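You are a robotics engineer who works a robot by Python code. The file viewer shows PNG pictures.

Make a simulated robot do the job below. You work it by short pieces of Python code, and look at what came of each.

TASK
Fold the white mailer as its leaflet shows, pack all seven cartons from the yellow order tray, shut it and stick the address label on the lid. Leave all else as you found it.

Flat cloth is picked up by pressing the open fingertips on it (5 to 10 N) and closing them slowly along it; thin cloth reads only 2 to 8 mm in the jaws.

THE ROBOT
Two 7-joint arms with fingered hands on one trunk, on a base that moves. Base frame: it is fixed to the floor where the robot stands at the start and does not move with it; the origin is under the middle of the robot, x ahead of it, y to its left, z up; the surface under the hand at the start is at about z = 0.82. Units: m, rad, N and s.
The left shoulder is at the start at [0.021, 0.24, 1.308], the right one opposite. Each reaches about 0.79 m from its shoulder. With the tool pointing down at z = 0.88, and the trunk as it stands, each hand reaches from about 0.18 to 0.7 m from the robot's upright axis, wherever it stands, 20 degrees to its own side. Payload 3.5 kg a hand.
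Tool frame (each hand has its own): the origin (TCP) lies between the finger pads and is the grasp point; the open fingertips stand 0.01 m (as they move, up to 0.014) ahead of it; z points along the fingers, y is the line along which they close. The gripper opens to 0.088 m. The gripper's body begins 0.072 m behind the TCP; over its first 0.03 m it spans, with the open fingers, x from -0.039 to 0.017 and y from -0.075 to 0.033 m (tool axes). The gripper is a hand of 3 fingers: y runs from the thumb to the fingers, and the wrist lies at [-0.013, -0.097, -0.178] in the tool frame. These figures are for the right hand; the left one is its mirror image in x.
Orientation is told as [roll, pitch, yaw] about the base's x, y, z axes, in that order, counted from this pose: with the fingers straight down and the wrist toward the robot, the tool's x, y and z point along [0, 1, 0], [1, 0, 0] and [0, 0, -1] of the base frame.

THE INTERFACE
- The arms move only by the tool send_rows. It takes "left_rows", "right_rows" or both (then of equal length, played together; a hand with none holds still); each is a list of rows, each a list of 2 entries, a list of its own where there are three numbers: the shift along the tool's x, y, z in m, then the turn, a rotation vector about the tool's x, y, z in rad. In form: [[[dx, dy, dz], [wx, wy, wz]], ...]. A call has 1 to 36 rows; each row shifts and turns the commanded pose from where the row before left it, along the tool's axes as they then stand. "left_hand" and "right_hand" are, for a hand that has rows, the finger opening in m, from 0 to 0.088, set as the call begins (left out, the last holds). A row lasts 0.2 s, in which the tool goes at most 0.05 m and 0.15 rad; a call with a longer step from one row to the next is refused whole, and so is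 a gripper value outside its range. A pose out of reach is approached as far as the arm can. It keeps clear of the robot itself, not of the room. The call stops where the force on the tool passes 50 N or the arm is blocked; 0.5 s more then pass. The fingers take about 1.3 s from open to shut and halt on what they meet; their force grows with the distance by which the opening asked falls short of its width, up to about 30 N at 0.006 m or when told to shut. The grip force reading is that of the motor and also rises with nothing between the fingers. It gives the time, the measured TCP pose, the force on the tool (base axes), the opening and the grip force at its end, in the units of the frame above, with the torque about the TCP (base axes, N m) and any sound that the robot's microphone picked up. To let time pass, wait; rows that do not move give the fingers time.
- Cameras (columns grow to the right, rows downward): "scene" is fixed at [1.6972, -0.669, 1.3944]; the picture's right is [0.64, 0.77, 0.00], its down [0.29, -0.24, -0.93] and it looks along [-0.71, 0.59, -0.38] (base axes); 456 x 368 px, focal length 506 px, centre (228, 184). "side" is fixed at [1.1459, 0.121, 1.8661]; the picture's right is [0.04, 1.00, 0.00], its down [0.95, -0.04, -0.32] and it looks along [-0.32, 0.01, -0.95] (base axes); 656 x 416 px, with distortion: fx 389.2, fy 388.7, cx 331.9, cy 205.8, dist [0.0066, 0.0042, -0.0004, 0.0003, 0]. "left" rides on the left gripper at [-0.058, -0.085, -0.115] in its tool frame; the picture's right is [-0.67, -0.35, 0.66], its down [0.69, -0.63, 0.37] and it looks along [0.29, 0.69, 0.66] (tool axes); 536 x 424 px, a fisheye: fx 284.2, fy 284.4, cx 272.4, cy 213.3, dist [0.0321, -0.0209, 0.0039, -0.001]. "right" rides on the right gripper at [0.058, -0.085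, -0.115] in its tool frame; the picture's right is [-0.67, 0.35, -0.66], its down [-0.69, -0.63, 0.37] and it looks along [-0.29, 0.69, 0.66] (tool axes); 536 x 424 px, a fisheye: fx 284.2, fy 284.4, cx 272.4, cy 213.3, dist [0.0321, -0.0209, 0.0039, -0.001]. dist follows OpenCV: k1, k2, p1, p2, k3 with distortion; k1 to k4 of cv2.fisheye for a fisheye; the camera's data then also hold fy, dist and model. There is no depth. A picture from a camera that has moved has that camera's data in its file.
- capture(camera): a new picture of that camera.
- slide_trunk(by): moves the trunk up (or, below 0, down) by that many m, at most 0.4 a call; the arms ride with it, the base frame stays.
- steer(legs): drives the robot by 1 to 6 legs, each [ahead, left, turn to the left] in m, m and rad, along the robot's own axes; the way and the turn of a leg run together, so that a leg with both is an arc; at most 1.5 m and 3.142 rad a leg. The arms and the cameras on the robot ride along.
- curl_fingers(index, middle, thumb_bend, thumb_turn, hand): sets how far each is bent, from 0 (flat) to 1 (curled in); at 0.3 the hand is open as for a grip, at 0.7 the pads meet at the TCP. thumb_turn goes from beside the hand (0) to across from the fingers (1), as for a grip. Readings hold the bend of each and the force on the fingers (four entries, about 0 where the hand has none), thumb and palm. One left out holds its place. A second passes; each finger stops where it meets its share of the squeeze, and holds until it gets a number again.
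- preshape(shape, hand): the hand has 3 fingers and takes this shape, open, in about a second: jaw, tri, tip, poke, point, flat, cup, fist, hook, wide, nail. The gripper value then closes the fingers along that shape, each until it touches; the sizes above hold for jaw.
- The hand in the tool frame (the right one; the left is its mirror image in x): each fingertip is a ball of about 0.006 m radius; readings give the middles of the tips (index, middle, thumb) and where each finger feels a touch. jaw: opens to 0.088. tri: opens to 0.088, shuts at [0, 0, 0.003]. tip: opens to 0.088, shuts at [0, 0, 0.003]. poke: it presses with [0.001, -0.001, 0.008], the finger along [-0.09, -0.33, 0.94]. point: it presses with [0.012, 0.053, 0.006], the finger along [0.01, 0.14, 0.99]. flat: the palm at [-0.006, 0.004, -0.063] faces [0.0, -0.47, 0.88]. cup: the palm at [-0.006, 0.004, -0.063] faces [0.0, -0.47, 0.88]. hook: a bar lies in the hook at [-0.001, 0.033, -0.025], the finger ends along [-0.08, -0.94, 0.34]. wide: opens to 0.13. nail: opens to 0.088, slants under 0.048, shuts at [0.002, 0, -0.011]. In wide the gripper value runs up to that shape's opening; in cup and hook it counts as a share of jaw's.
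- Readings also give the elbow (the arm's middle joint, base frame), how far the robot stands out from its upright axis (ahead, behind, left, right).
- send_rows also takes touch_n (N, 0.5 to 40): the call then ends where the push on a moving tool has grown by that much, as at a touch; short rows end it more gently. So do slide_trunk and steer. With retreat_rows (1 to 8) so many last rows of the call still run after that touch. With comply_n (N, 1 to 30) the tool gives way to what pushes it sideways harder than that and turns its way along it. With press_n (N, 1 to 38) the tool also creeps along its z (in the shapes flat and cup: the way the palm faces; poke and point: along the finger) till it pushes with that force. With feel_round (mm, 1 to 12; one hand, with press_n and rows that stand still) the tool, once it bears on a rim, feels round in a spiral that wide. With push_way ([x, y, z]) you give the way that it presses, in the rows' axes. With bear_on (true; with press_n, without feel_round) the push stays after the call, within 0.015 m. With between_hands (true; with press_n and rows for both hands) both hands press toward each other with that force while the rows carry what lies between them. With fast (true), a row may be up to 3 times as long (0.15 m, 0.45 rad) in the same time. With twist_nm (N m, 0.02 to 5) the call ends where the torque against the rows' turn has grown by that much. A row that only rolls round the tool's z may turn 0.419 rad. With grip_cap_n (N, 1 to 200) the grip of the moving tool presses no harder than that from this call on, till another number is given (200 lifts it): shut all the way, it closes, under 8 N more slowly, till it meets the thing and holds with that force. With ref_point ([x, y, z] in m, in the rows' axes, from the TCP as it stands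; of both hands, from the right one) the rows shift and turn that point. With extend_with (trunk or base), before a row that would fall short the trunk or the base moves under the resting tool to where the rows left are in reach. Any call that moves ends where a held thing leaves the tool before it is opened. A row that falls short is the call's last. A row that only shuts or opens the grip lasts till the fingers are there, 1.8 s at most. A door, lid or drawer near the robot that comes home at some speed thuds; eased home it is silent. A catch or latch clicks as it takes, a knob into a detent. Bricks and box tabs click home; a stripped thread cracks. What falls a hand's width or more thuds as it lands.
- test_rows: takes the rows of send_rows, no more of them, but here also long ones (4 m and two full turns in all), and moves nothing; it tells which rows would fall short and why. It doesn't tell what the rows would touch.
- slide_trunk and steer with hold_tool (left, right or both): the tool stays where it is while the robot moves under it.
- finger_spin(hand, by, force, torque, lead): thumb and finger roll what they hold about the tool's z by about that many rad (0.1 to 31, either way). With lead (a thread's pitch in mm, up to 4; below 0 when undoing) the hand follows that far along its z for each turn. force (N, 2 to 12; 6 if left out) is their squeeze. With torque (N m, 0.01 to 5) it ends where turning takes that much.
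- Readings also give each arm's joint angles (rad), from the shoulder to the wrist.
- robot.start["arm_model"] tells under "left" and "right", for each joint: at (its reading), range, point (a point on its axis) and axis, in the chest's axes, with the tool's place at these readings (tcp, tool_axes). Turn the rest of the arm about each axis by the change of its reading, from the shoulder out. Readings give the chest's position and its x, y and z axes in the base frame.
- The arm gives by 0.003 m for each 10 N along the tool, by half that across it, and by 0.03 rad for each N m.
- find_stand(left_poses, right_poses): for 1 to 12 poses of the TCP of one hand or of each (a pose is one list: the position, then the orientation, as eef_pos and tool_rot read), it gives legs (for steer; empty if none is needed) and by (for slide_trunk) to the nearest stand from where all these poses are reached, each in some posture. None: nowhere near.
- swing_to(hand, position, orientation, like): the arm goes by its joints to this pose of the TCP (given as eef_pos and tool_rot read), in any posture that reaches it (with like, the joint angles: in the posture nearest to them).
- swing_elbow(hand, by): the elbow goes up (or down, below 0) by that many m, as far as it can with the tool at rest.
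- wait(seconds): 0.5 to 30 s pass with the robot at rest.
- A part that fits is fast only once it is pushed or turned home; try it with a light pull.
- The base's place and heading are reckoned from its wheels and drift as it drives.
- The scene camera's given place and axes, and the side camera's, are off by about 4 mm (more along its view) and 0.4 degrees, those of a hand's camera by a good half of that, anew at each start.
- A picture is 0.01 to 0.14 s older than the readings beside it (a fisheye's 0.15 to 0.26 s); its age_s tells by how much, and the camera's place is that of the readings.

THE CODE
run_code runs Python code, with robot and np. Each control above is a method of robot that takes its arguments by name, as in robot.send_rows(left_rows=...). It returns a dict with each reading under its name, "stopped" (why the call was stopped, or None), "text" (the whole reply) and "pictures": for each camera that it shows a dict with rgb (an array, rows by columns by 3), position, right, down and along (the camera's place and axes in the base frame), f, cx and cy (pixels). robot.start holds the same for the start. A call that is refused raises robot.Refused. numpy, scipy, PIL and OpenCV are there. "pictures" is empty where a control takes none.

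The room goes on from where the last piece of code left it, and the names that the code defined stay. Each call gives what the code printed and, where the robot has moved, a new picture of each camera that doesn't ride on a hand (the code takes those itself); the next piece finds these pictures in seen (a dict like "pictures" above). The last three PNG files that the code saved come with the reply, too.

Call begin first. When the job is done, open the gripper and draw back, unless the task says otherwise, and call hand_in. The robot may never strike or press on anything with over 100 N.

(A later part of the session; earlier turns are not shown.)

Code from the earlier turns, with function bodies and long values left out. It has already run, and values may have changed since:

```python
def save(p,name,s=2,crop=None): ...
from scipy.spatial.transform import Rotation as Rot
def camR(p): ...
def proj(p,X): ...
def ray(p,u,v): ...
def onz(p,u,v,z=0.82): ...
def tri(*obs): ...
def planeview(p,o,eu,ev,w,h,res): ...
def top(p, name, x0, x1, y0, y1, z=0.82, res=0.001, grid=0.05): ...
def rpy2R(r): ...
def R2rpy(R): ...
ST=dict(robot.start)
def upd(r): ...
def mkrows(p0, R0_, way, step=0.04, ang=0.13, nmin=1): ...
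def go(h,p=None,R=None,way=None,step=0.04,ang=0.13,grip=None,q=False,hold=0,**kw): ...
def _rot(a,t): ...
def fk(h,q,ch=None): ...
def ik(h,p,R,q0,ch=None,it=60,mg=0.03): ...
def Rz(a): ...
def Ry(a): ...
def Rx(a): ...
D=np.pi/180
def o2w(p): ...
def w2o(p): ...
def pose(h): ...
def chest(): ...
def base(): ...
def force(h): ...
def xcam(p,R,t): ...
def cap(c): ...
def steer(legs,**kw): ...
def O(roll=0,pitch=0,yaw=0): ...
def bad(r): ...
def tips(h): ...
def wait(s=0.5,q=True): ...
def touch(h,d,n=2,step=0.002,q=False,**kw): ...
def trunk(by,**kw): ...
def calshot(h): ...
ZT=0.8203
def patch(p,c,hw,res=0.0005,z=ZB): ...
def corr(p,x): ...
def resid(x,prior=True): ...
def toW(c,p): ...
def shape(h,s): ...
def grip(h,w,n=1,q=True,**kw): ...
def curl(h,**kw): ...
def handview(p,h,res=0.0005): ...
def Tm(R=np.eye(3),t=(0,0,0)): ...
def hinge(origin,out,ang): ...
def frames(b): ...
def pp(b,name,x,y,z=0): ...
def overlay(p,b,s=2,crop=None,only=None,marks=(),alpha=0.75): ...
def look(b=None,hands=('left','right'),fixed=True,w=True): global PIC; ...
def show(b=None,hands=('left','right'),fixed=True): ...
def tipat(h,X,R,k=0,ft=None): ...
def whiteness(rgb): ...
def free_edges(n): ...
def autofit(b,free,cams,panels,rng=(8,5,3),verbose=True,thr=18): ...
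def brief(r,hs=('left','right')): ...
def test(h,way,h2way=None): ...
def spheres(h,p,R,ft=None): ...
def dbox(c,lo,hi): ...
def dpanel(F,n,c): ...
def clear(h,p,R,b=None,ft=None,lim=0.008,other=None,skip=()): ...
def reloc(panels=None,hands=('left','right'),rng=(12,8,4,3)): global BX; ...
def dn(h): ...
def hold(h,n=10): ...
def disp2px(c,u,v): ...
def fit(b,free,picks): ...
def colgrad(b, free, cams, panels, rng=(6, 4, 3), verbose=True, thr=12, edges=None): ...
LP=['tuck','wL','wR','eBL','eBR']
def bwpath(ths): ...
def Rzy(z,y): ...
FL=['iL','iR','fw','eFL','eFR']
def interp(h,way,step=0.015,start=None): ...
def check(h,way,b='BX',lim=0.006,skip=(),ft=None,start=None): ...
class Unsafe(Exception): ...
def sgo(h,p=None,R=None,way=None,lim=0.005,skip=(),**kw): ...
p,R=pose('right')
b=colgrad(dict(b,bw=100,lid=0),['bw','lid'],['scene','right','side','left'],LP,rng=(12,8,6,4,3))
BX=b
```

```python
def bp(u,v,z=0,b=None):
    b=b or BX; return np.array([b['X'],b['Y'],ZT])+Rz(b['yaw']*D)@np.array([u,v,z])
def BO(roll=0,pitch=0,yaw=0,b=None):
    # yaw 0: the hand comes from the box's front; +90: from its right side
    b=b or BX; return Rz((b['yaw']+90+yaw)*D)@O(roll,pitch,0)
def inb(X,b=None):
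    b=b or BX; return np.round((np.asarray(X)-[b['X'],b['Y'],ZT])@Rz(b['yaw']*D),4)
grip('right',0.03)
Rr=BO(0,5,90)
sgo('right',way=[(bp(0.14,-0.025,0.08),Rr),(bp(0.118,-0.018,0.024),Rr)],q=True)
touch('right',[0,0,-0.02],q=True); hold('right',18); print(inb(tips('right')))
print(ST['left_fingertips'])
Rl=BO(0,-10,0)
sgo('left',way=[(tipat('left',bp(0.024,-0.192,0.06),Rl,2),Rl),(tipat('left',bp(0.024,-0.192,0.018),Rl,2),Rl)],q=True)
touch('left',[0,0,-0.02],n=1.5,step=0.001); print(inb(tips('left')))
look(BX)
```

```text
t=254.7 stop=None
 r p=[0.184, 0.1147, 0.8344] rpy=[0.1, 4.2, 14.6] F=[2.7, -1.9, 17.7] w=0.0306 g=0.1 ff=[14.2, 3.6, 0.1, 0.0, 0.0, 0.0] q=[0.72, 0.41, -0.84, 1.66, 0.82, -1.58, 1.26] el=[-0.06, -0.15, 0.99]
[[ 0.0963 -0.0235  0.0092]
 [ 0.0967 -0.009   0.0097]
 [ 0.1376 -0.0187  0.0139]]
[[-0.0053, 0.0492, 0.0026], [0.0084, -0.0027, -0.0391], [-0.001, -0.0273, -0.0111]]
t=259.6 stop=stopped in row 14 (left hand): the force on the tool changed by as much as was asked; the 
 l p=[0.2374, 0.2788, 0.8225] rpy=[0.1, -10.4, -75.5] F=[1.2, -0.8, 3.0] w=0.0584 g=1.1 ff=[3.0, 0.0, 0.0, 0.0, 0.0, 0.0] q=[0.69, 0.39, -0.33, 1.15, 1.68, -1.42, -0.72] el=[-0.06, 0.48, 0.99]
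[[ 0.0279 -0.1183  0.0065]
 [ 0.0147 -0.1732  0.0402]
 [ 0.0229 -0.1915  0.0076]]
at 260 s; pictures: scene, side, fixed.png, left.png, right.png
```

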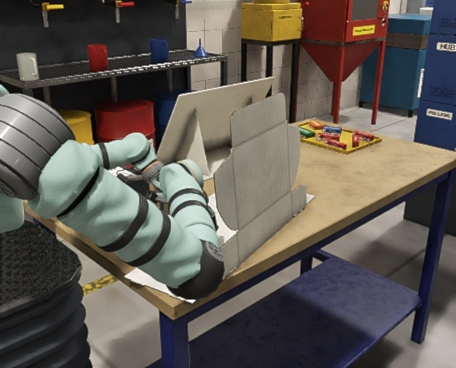

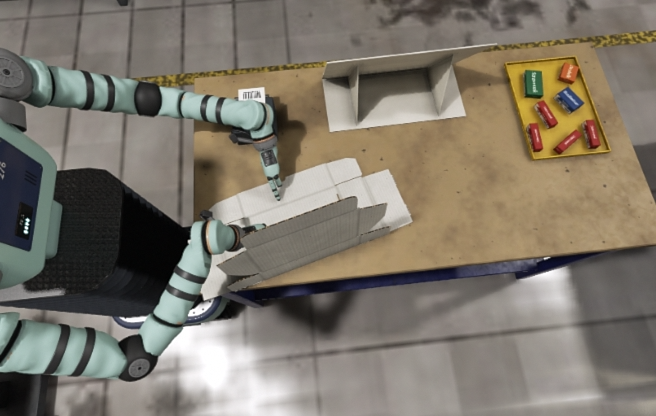

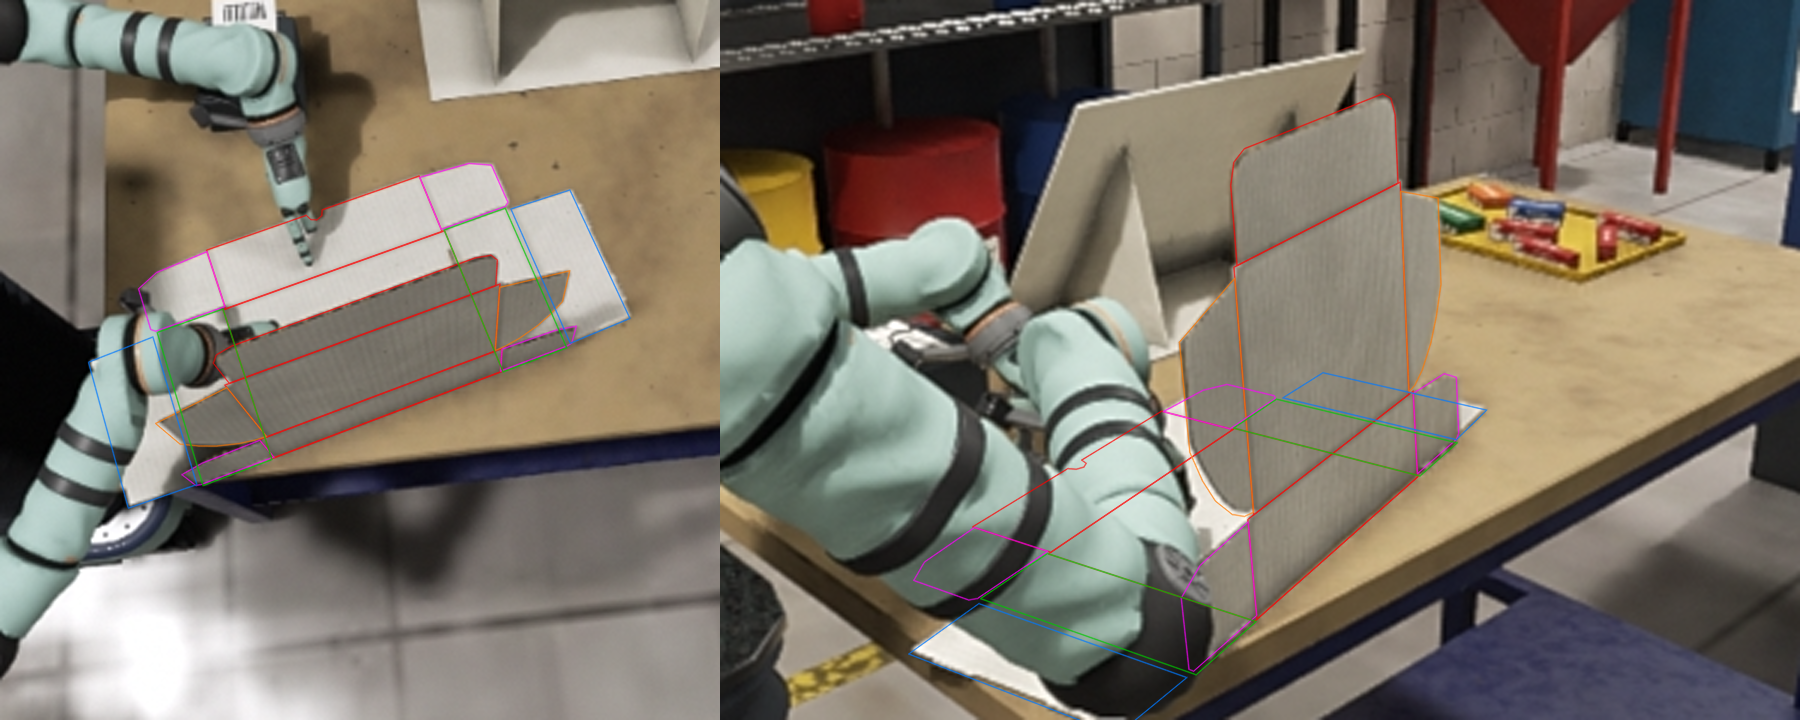

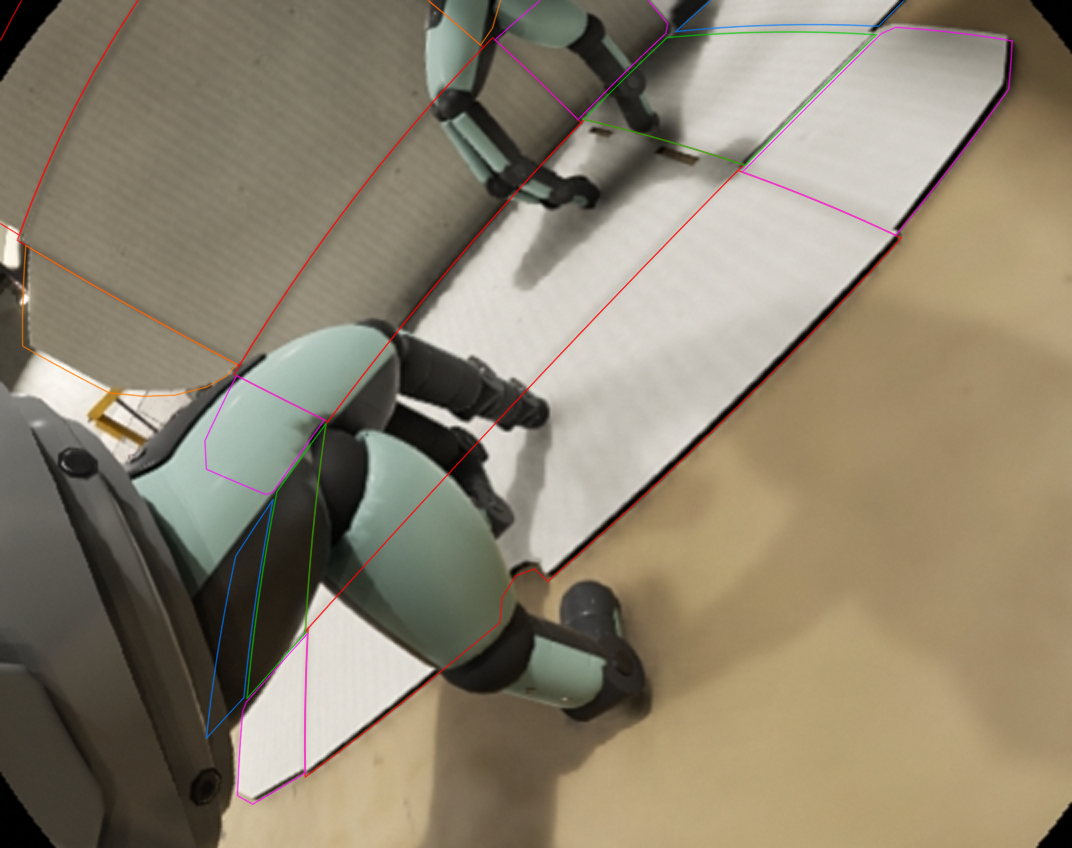

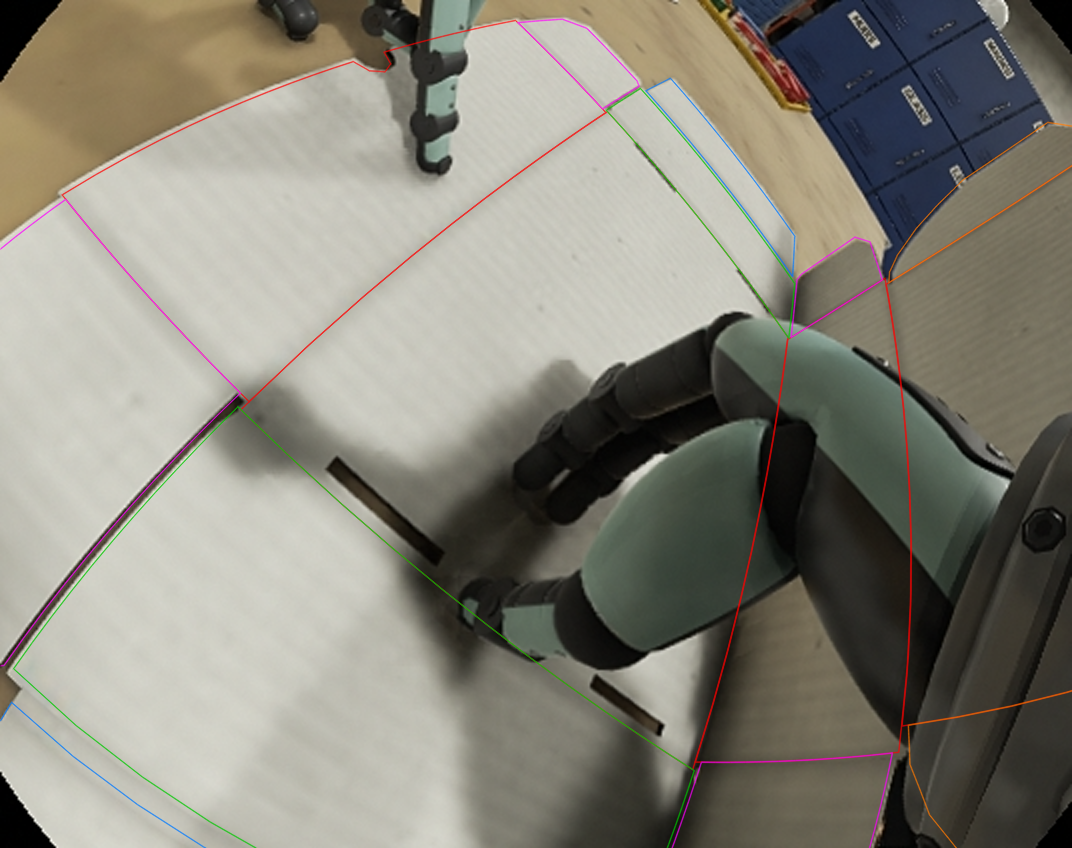

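```python
p,R=pose('left'); go('left',p+[0,0,0.03],Rl,q=True)
curl('left',index=0.05,middle=0.05); wait(1); print(ST['left_fingertips'])
go('left',tipat('left',bp(0.024,-0.188,0.014),Rl,2),Rl,q=True)
touch('left',[0,0,-0.012],n=1.5,step=0.001); print(inb(tips('left')))
p,R=pose('left')
go('left',p+Rz(BX['yaw']*D)@[0,0.022,0],R,step=0.002,press_n=2.5,push_way=dn('left')); print(inb(tips('left')))
look(BX,fixed=False)
```

```text
[[-0.0093, 0.0761, -0.0153], [0.0097, 0.0618, -0.0046], [-0.0011, -0.0264, -0.0108]]
t=267.1 stop=stopped in row 11 (left hand): the force on the tool changed by as much as was asked; the 
 l p=[0.2371, 0.2758, 0.8203] rpy=[0.1, -10.0, -75.4] F=[-0.8, 0.3, 0.0] w=0.0885 g=0.5 ff=[0.1, 0.1, 0.1, 0.0, 0.1, 0.0] q=[0.69, 0.39, -0.34, 1.15, 1.67, -1.41, -0.72] el=[-0.06, 0.48, 0.99]
[[ 0.0335 -0.0885  0.0283]
 [ 0.0153 -0.0811  0.0258]
 [ 0.0253 -0.1888  0.0062]]
t=269.8 stop=None
 l p=[0.241, 0.2585, 0.8203] rpy=[0.2, -9.7, -75.4] F=[-2.0, 6.8, 4.3] w=0.0923 g=4.8 ff=[0.0, 0.0, 0.0, 0.0, 9.8, 0.0] q=[0.72, 0.36, -0.36, 1.12, 1.64, -1.39, -0.7] el=[-0.05, 0.47, 0.99]
[[ 0.0341 -0.0706  0.0279]
 [ 0.0159 -0.0633  0.0254]
 [ 0.0263 -0.1743  0.0055]]
at 270 s; pictures: scene, side, left.png, right.png
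```

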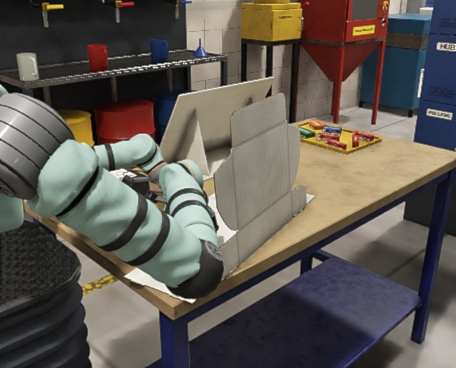

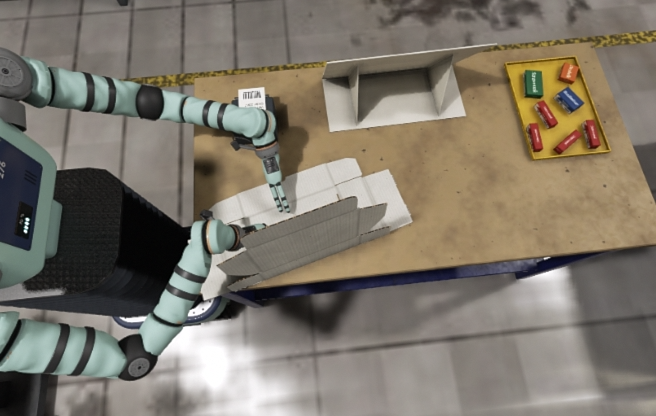

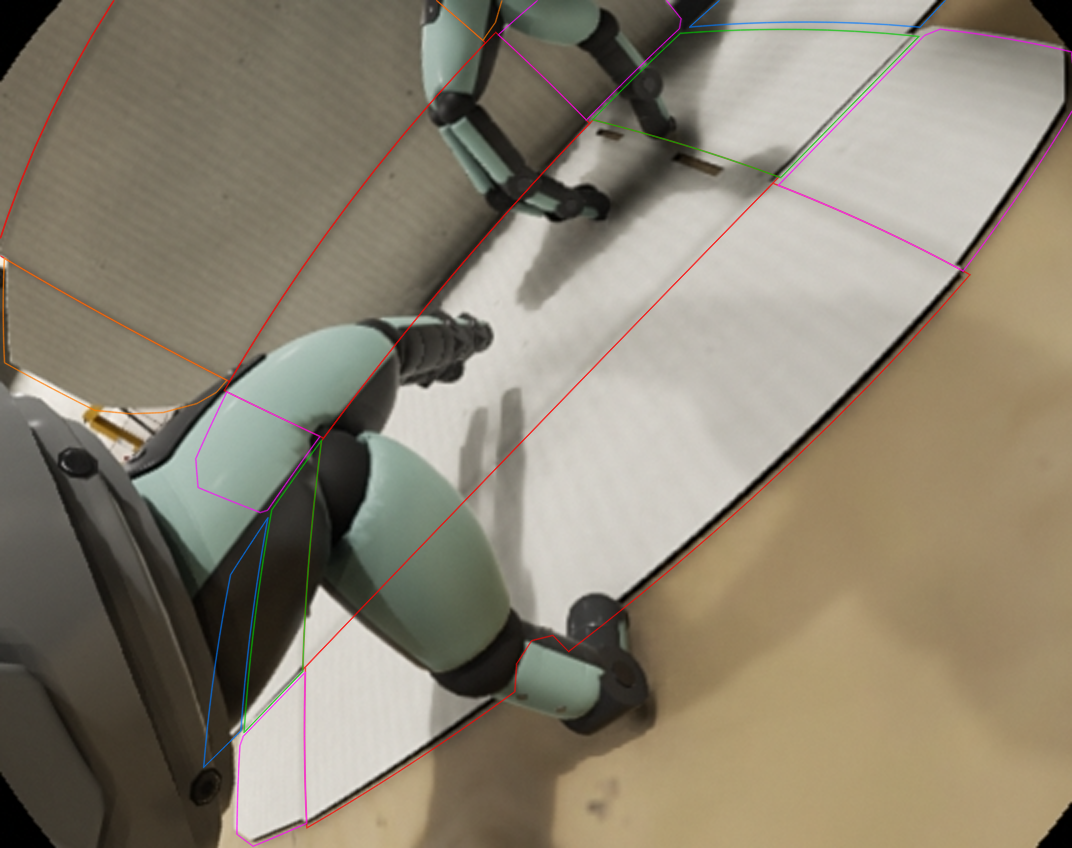

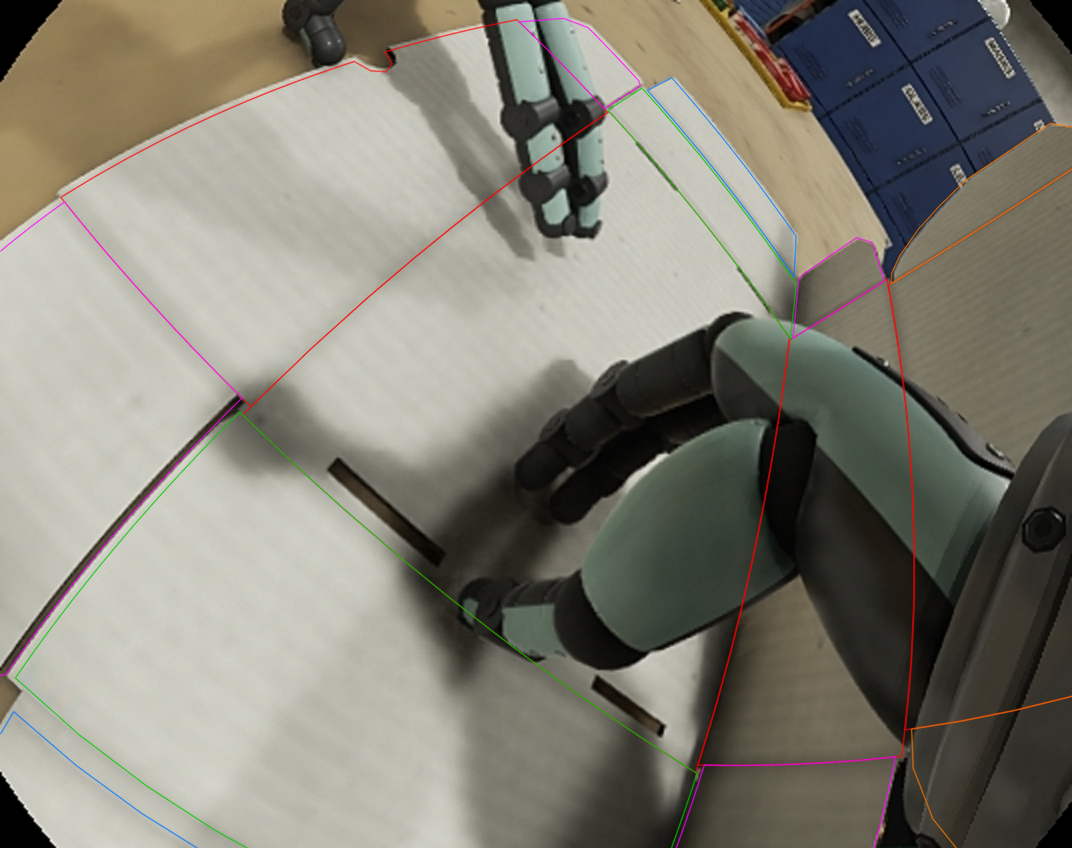

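```python
def bv(u,v,z): return Rz(BX['yaw']*D)@np.array([u,v,z])
def raw(h,d,n=1,w=(0,0,0),q=False,hold=0,**kw):
    R=pose(h)[1]; rows=[[(R.T@np.array(d)/n).tolist(),(R.T@np.array(w)/n).tolist()]]*n+[[[0,0,0],[0,0,0]]]*hold
    r=upd(robot.send_rows(**{h+'_rows':rows},**kw))
    if not q: brief(r,(h,))
    return r
raw('left',bv(0,0.0,0.004),4,hold=2); print(inb(tips('left'))[2])
raw('left',bv(0,0.001,0.006),4,hold=2); print(inb(tips('left'))[2])
look(BX,fixed=False)
```

```text
t=271.5 stop=None
 l p=[0.2417, 0.2567, 0.8234] rpy=[0.2, -9.9, -75.6] F=[-2.1, 7.1, 0.1] w=0.0927 g=3.5 ff=[0.1, 0.0, 0.0, 0.0, 6.8, 0.0] q=[0.72, 0.36, -0.36, 1.13, 1.64, -1.39, -0.7] el=[-0.05, 0.47, 0.99]
[ 0.0259 -0.1732  0.009 ]
t=273.2 stop=None
 l p=[0.2417, 0.2549, 0.8295] rpy=[0.2, -10.0, -75.5] F=[-1.3, 6.4, -0.8] w=0.0934 g=3.4 ff=[0.0, 0.0, 0.1, 0.0, 7.2, 0.1] q=[0.72, 0.36, -0.36, 1.14, 1.64, -1.4, -0.68] el=[-0.05, 0.47, 1.0]
[ 0.0256 -0.1724  0.0132]
at 274 s; pictures: scene, side, left.png, right.png
```

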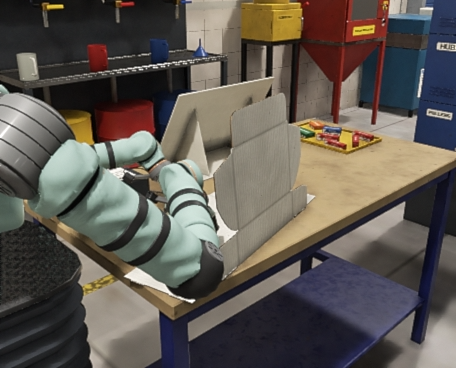

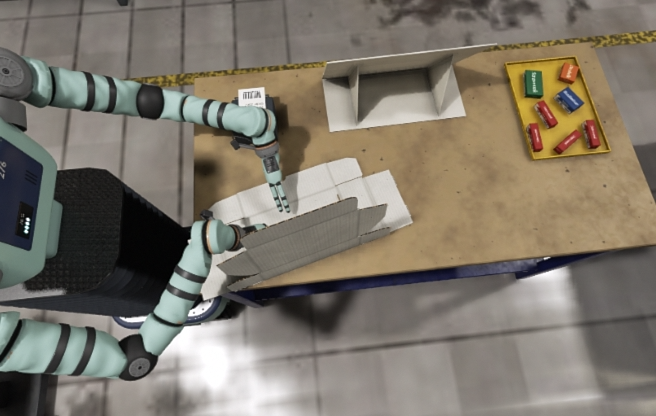

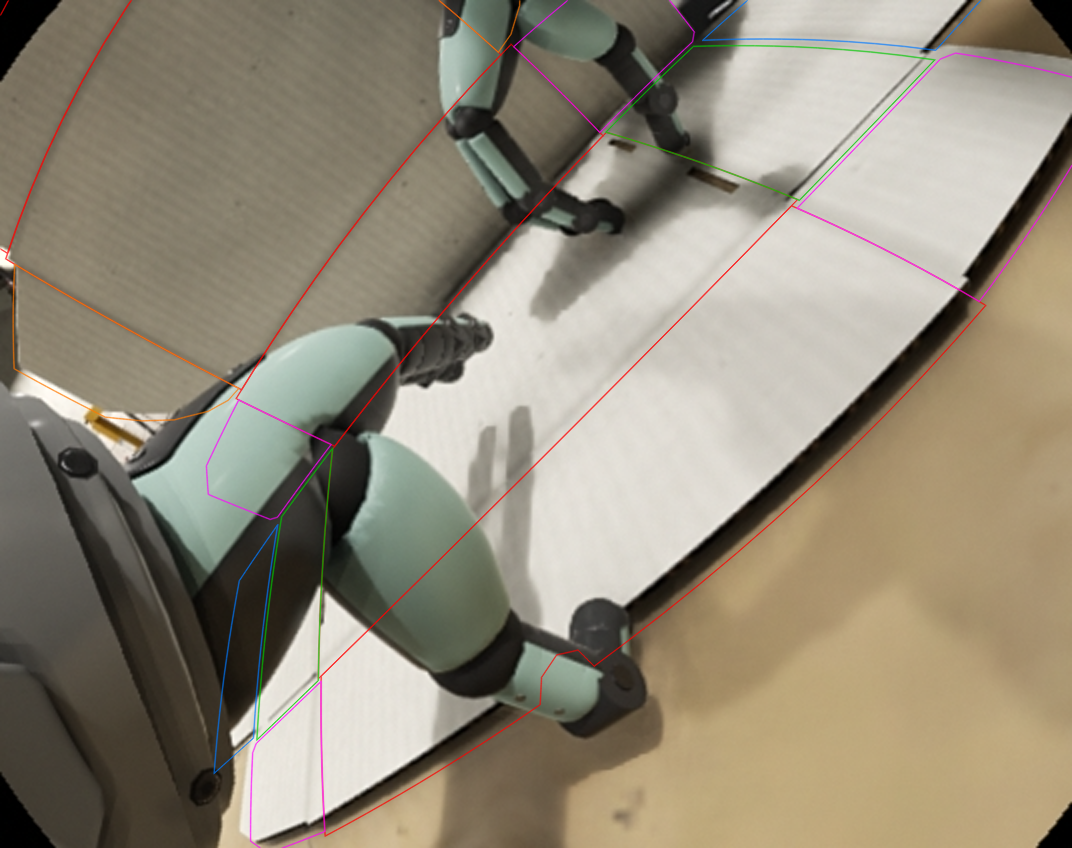

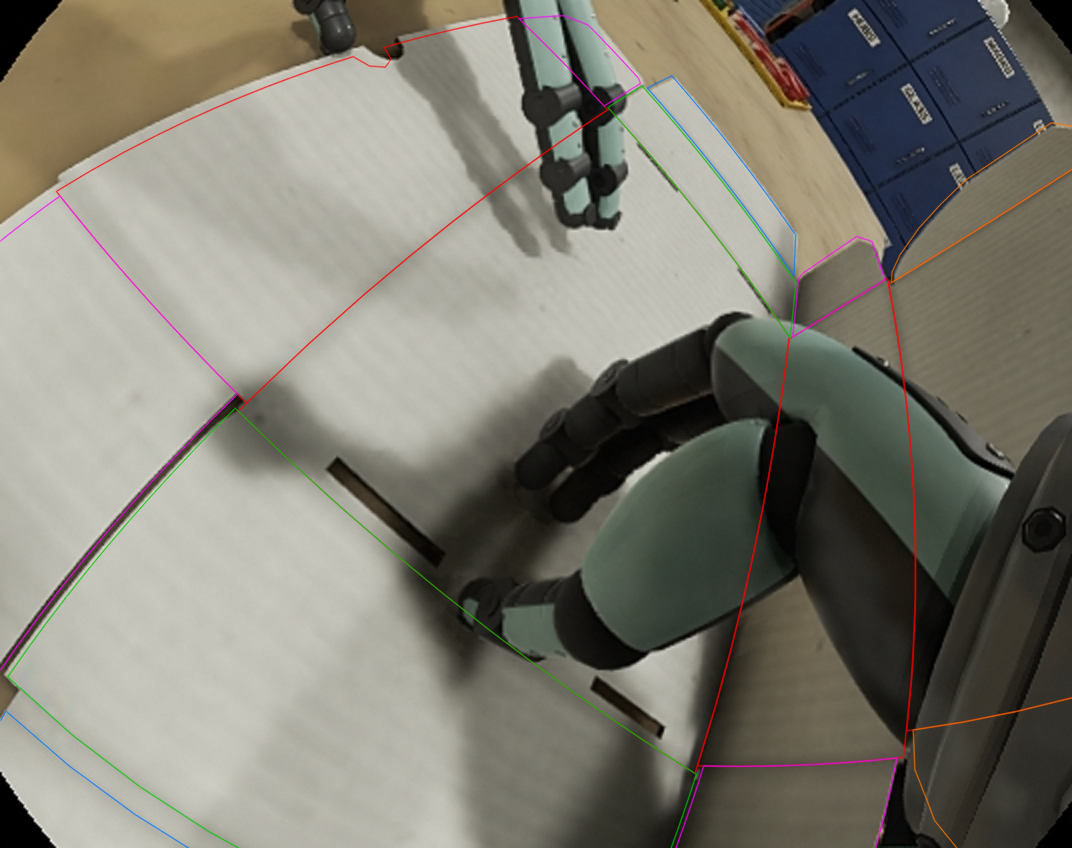

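```python
def rotpath(h,axis_p,axis_d,angs,follow=1.0,k=None,shrink=0.0):
    # carry the point (fingertip k, or TCP) about an axis; the hand turns by the share 'follow'
    p,R=pose(h); t=np.zeros(3) if k is None else np.array(ST[h+'_fingertips'][k]); X=p+R@t; a=np.array(axis_d,float); a/=np.linalg.norm(a); W_=[]
    for g in angs:
        d=X-axis_p; da=a*(d@a); dr=d-da; dr=dr*(1-shrink*g/angs[-1]/np.linalg.norm(dr))
        X1=axis_p+da+Rot.from_rotvec(a*g*D).apply(dr); R1=Rot.from_rotvec(a*g*D*follow).as_matrix()@R
        W_.append((X1-R1@t,R1))
    return W_
W_=rotpath('left',bp(0,-0.0885,0.0015),bv(-1,0,0),[5,10,15,20,25],0.5,2,shrink=0.002)
print(check('left',W_,b=None))
go('left',way=W_,step=0.004,hold=2); print(inb(tips('left')))
look(dict(BX,fw=30),fixed=False)
```

```text
{}
t=276.2 stop=None
 l p=[0.2452, 0.2412, 0.8576] rpy=[-0.1, 2.6, -75.3] F=[-0.1, -0.3, 0.7] w=0.0888 g=0.0 ff=[0.0, 0.0, 0.1, 0.1, 0.1, 0.0] q=[0.86, 0.37, -0.49, 1.17, 1.56, -1.53, -0.38] el=[-0.02, 0.46, 1.02]
[[ 0.0333 -0.0474  0.0483]
 [ 0.016  -0.0419  0.0451]
 [ 0.0264 -0.1519  0.0492]]
at 277 s; pictures: scene, side, left.png, right.png
```

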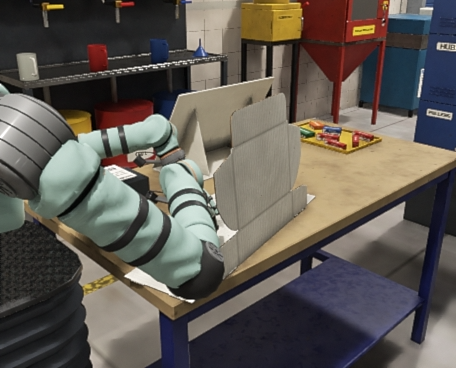

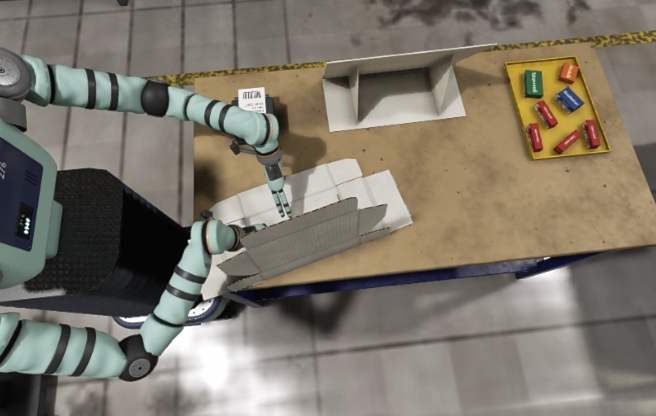

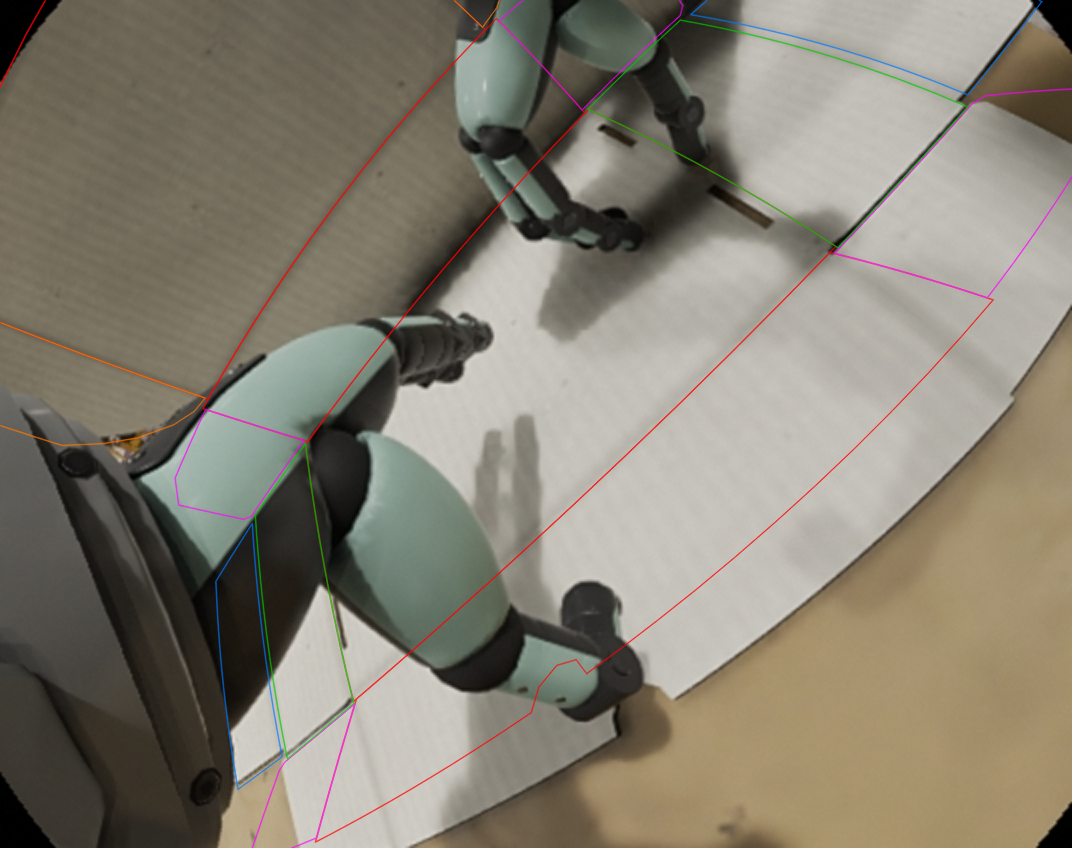

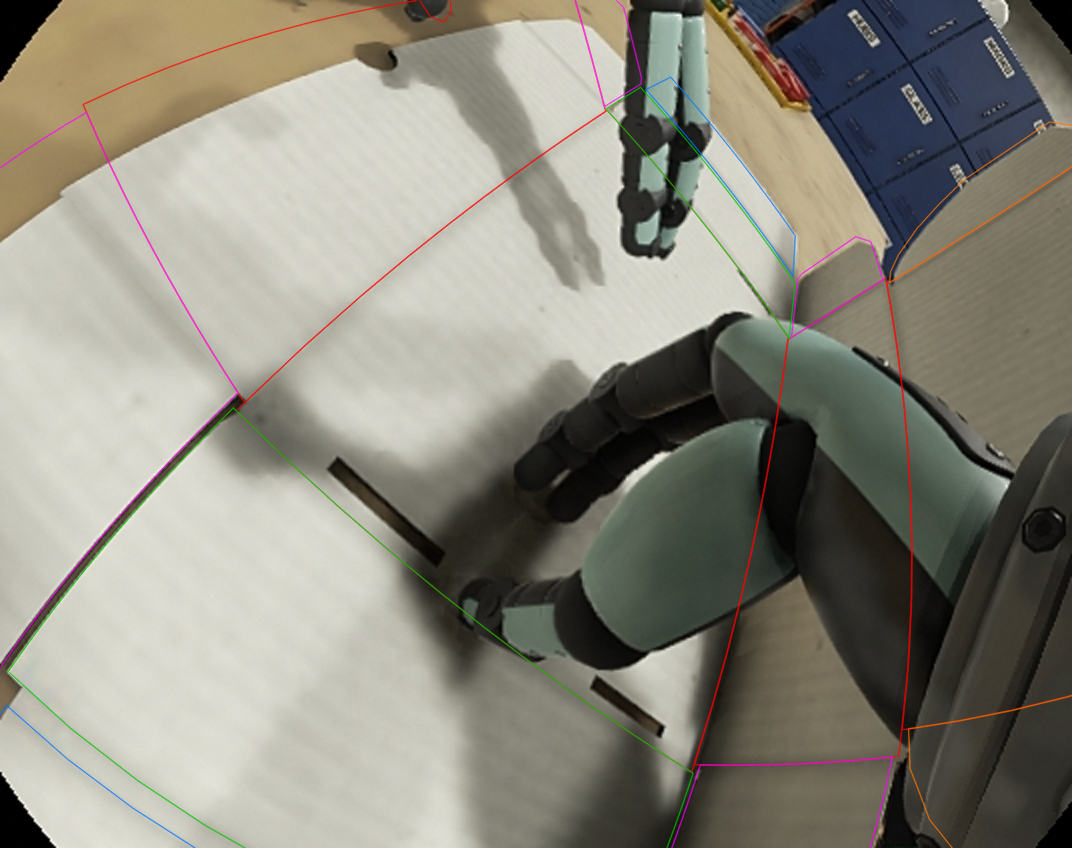

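```python
Rl=BO(0,-18,0)
go('left',way=[(tipat('left',bp(0.024,-0.20,0.04),Rl,2),Rl),(tipat('left',bp(0.024,-0.20,0.016),Rl,2),Rl)],q=True)
touch('left',[0,0,-0.012],n=1.5,step=0.001); print(inb(tips('left')))
raw('left',[0,0,0.002],q=True)
p,R=pose('right'); go('right',p+[0,0,0.02],R,q=True)
Rr=BO(0,-45,60)
print(ST['right_fingertips'])
def lidpush(y,z,R=Rr,x=0.05): return (tipat('right',pp(BX,'lid',x,y,z),R,(0,1)),R)
way=[(bp(0.17,-0.02,0.12),BO(0,-10,90)),(bp(0.15,-0.01,0.22),BO(0,-40,75)),lidpush(0.16,0.03)]
print(check('right',way)); test('right',way+[lidpush(0.16,-0.06)])
```

```text
t=280.8 stop=stopped in row 11 (left hand): the force on the tool changed by as much as was asked; the 
 l p=[0.237, 0.2862, 0.825] rpy=[-0.2, -17.9, -75.5] F=[0.2, 0.7, 0.8] w=0.0886 g=0.5 ff=[0.1, 0.0, 0.0, 0.0, 0.5, 0.0] q=[0.64, 0.39, -0.26, 1.12, 1.8, -1.41, -0.86] el=[-0.07, 0.48, 0.99]
[[ 0.03   -0.1019  0.0423]
 [ 0.0128 -0.0955  0.0411]
 [ 0.021  -0.2001  0.0071]]
[[0.0049, 0.0232, 0.0038], [-0.0094, 0.0202, 0.0026], [0.0004, -0.0213, 0.0018]]
{}
right every row is in reach
right fingertips at the last pose, as now bent (base frame): [[1.042, 0.007, 1.065], [1.054, 0.001, 1.064], [1.038, -0.026, 1.035]]
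at 282 s; pictures: scene, side
```

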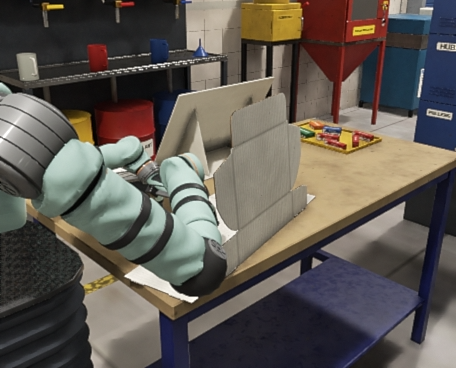

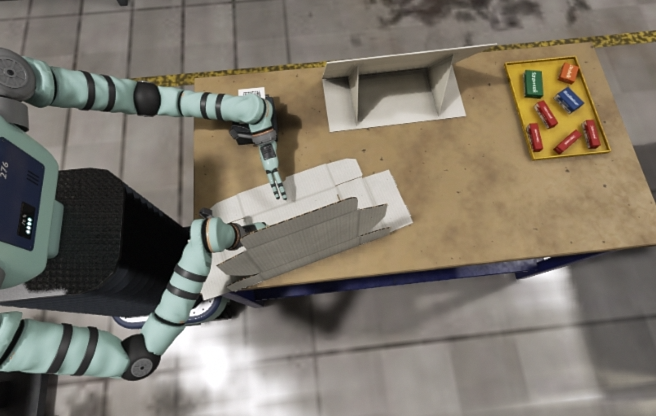

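```python
sgo('right',way=way,q=True)
go('right',*lidpush(0.16,-0.03),step=0.008,hold=2)
look(BX,hands=('left',))
```

```text
t=286.6 stop=None
 r p=[0.2614, 0.0243, 1.0492] rpy=[0.5, -44.9, -15.5] F=[0.8, 0.4, -0.2] w=0.0293 g=0.0 ff=[0.0, 0.0, 0.0, 0.0, 0.1, 0.1] q=[0.76, 0.51, -0.76, 1.99, 0.11, -1.86, 1.76] el=[-0.05, -0.18, 1.01]
at 287 s; pictures: scene, side, fixed.png, left.png
```

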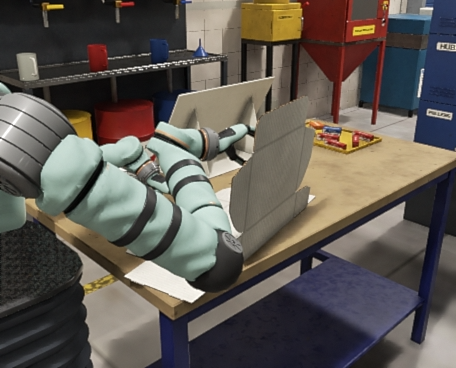

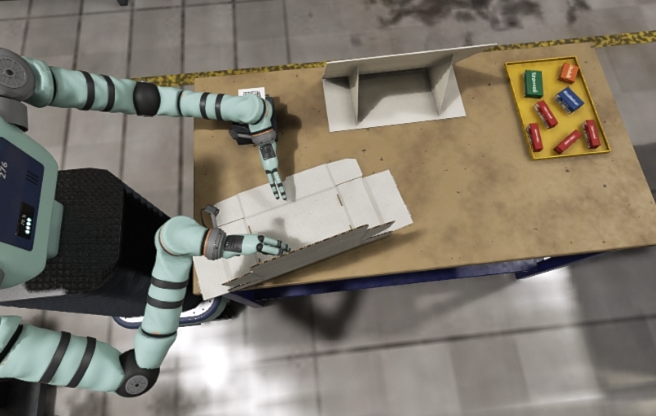

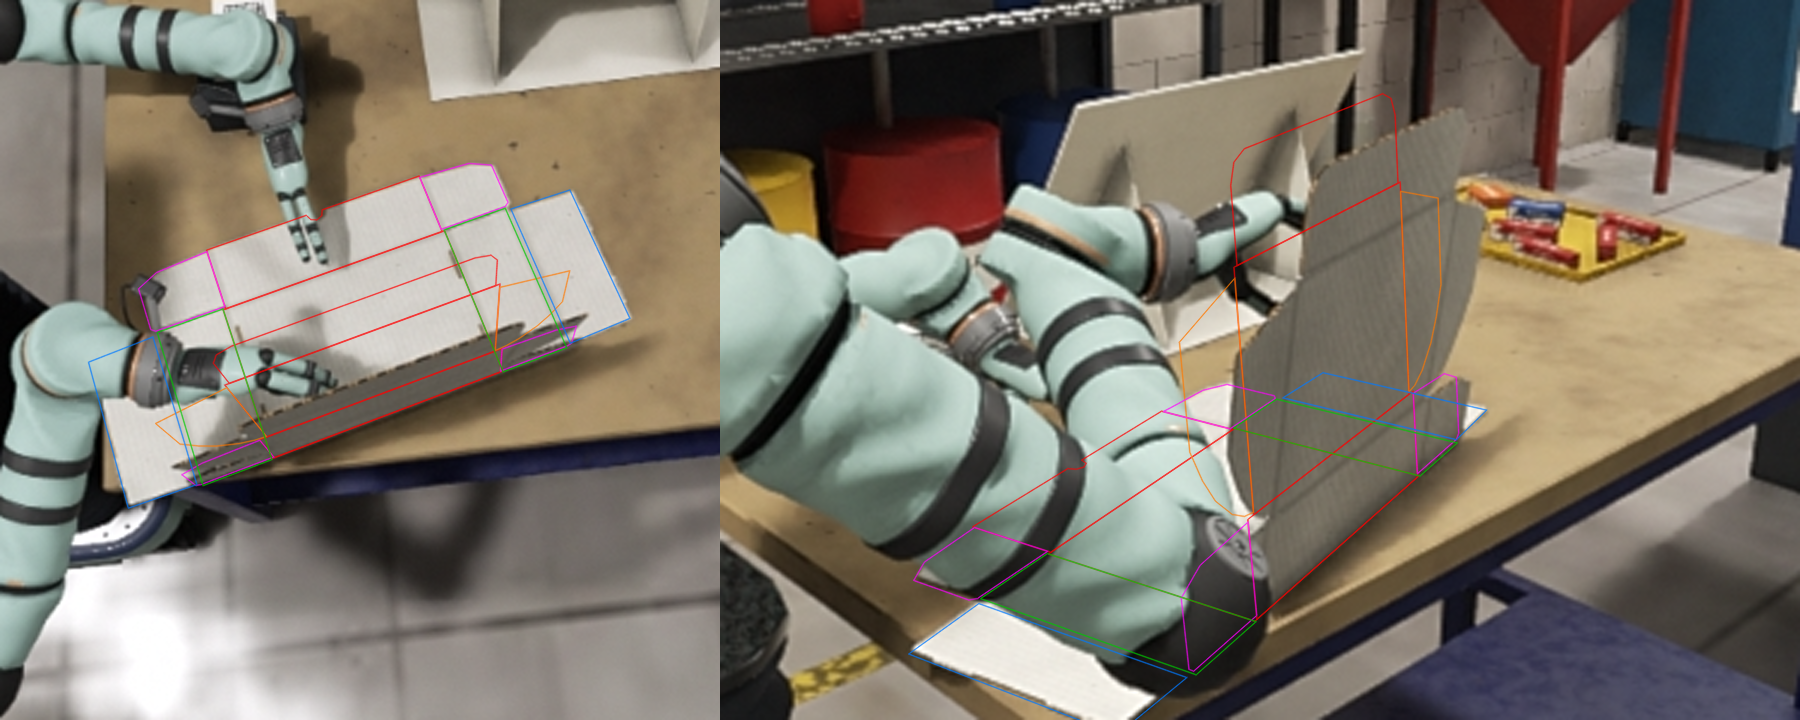

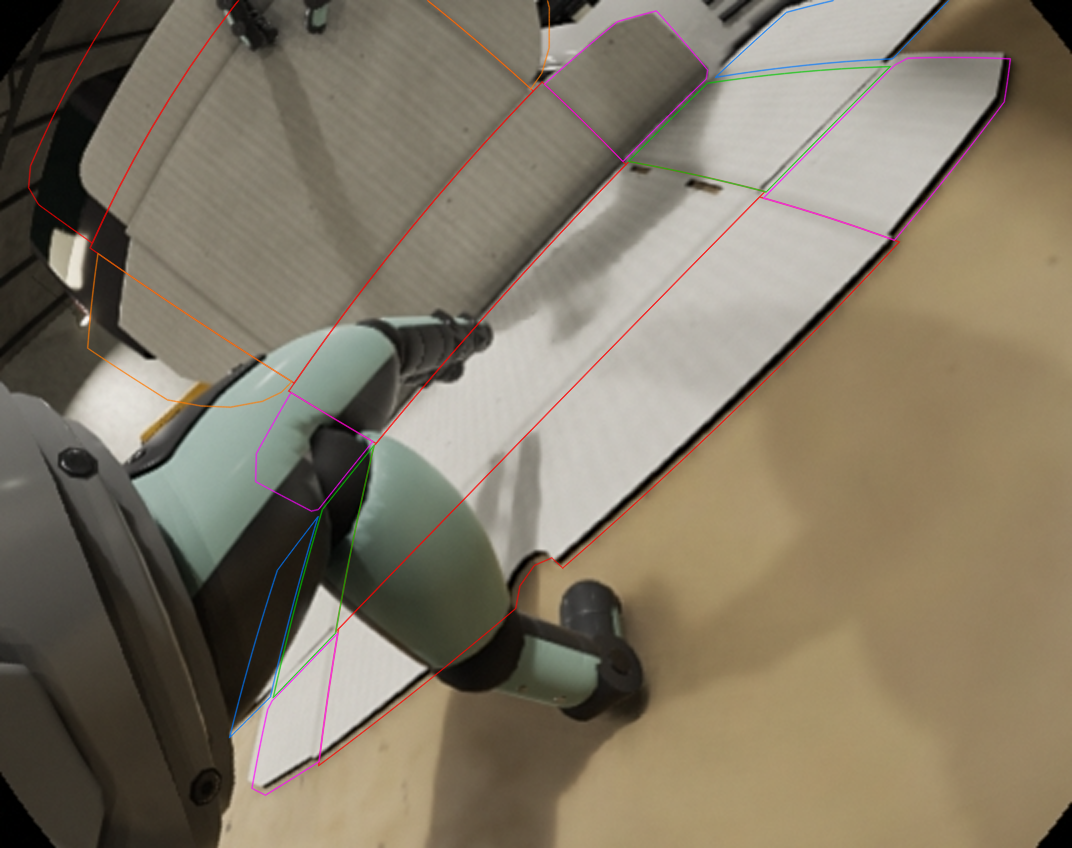

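```python
b=colgrad(dict(BX,bw=87,lid=-3),['bw','lid'],['scene','side','left'],LP,rng=(10,8,6,4,3))
go('right',*lidpush(0.16,-0.06),step=0.008,hold=2)
look(None,hands=('left',))
b=colgrad(dict(b,bw=b['bw']-6),['bw','lid'],['scene','side','left'],LP,rng=(10,8,6,4,3)); show(b,hands=('left',))
```

```text
{'bw': 85.2, 'lid': -0.2} n [170, 176, 108] med 0.75
t=288.4 stop=None
 r p=[0.2694, -0.0026, 1.0525] rpy=[-0.5, -45.1, -15.2] F=[0.0, 0.9, 0.0] w=0.0294 g=0.2 ff=[0.0, 0.3, 0.1, 0.1, 0.1, 0.0] q=[0.76, 0.6, -0.74, 2.01, 0.15, -1.82, 1.75] el=[-0.05, -0.2, 1.02]
{'bw': 78.6, 'lid': 0.0} n [166, 186, 109] med 1.0
at 289 s; pictures: scene, side, fixed.png, left.png
```

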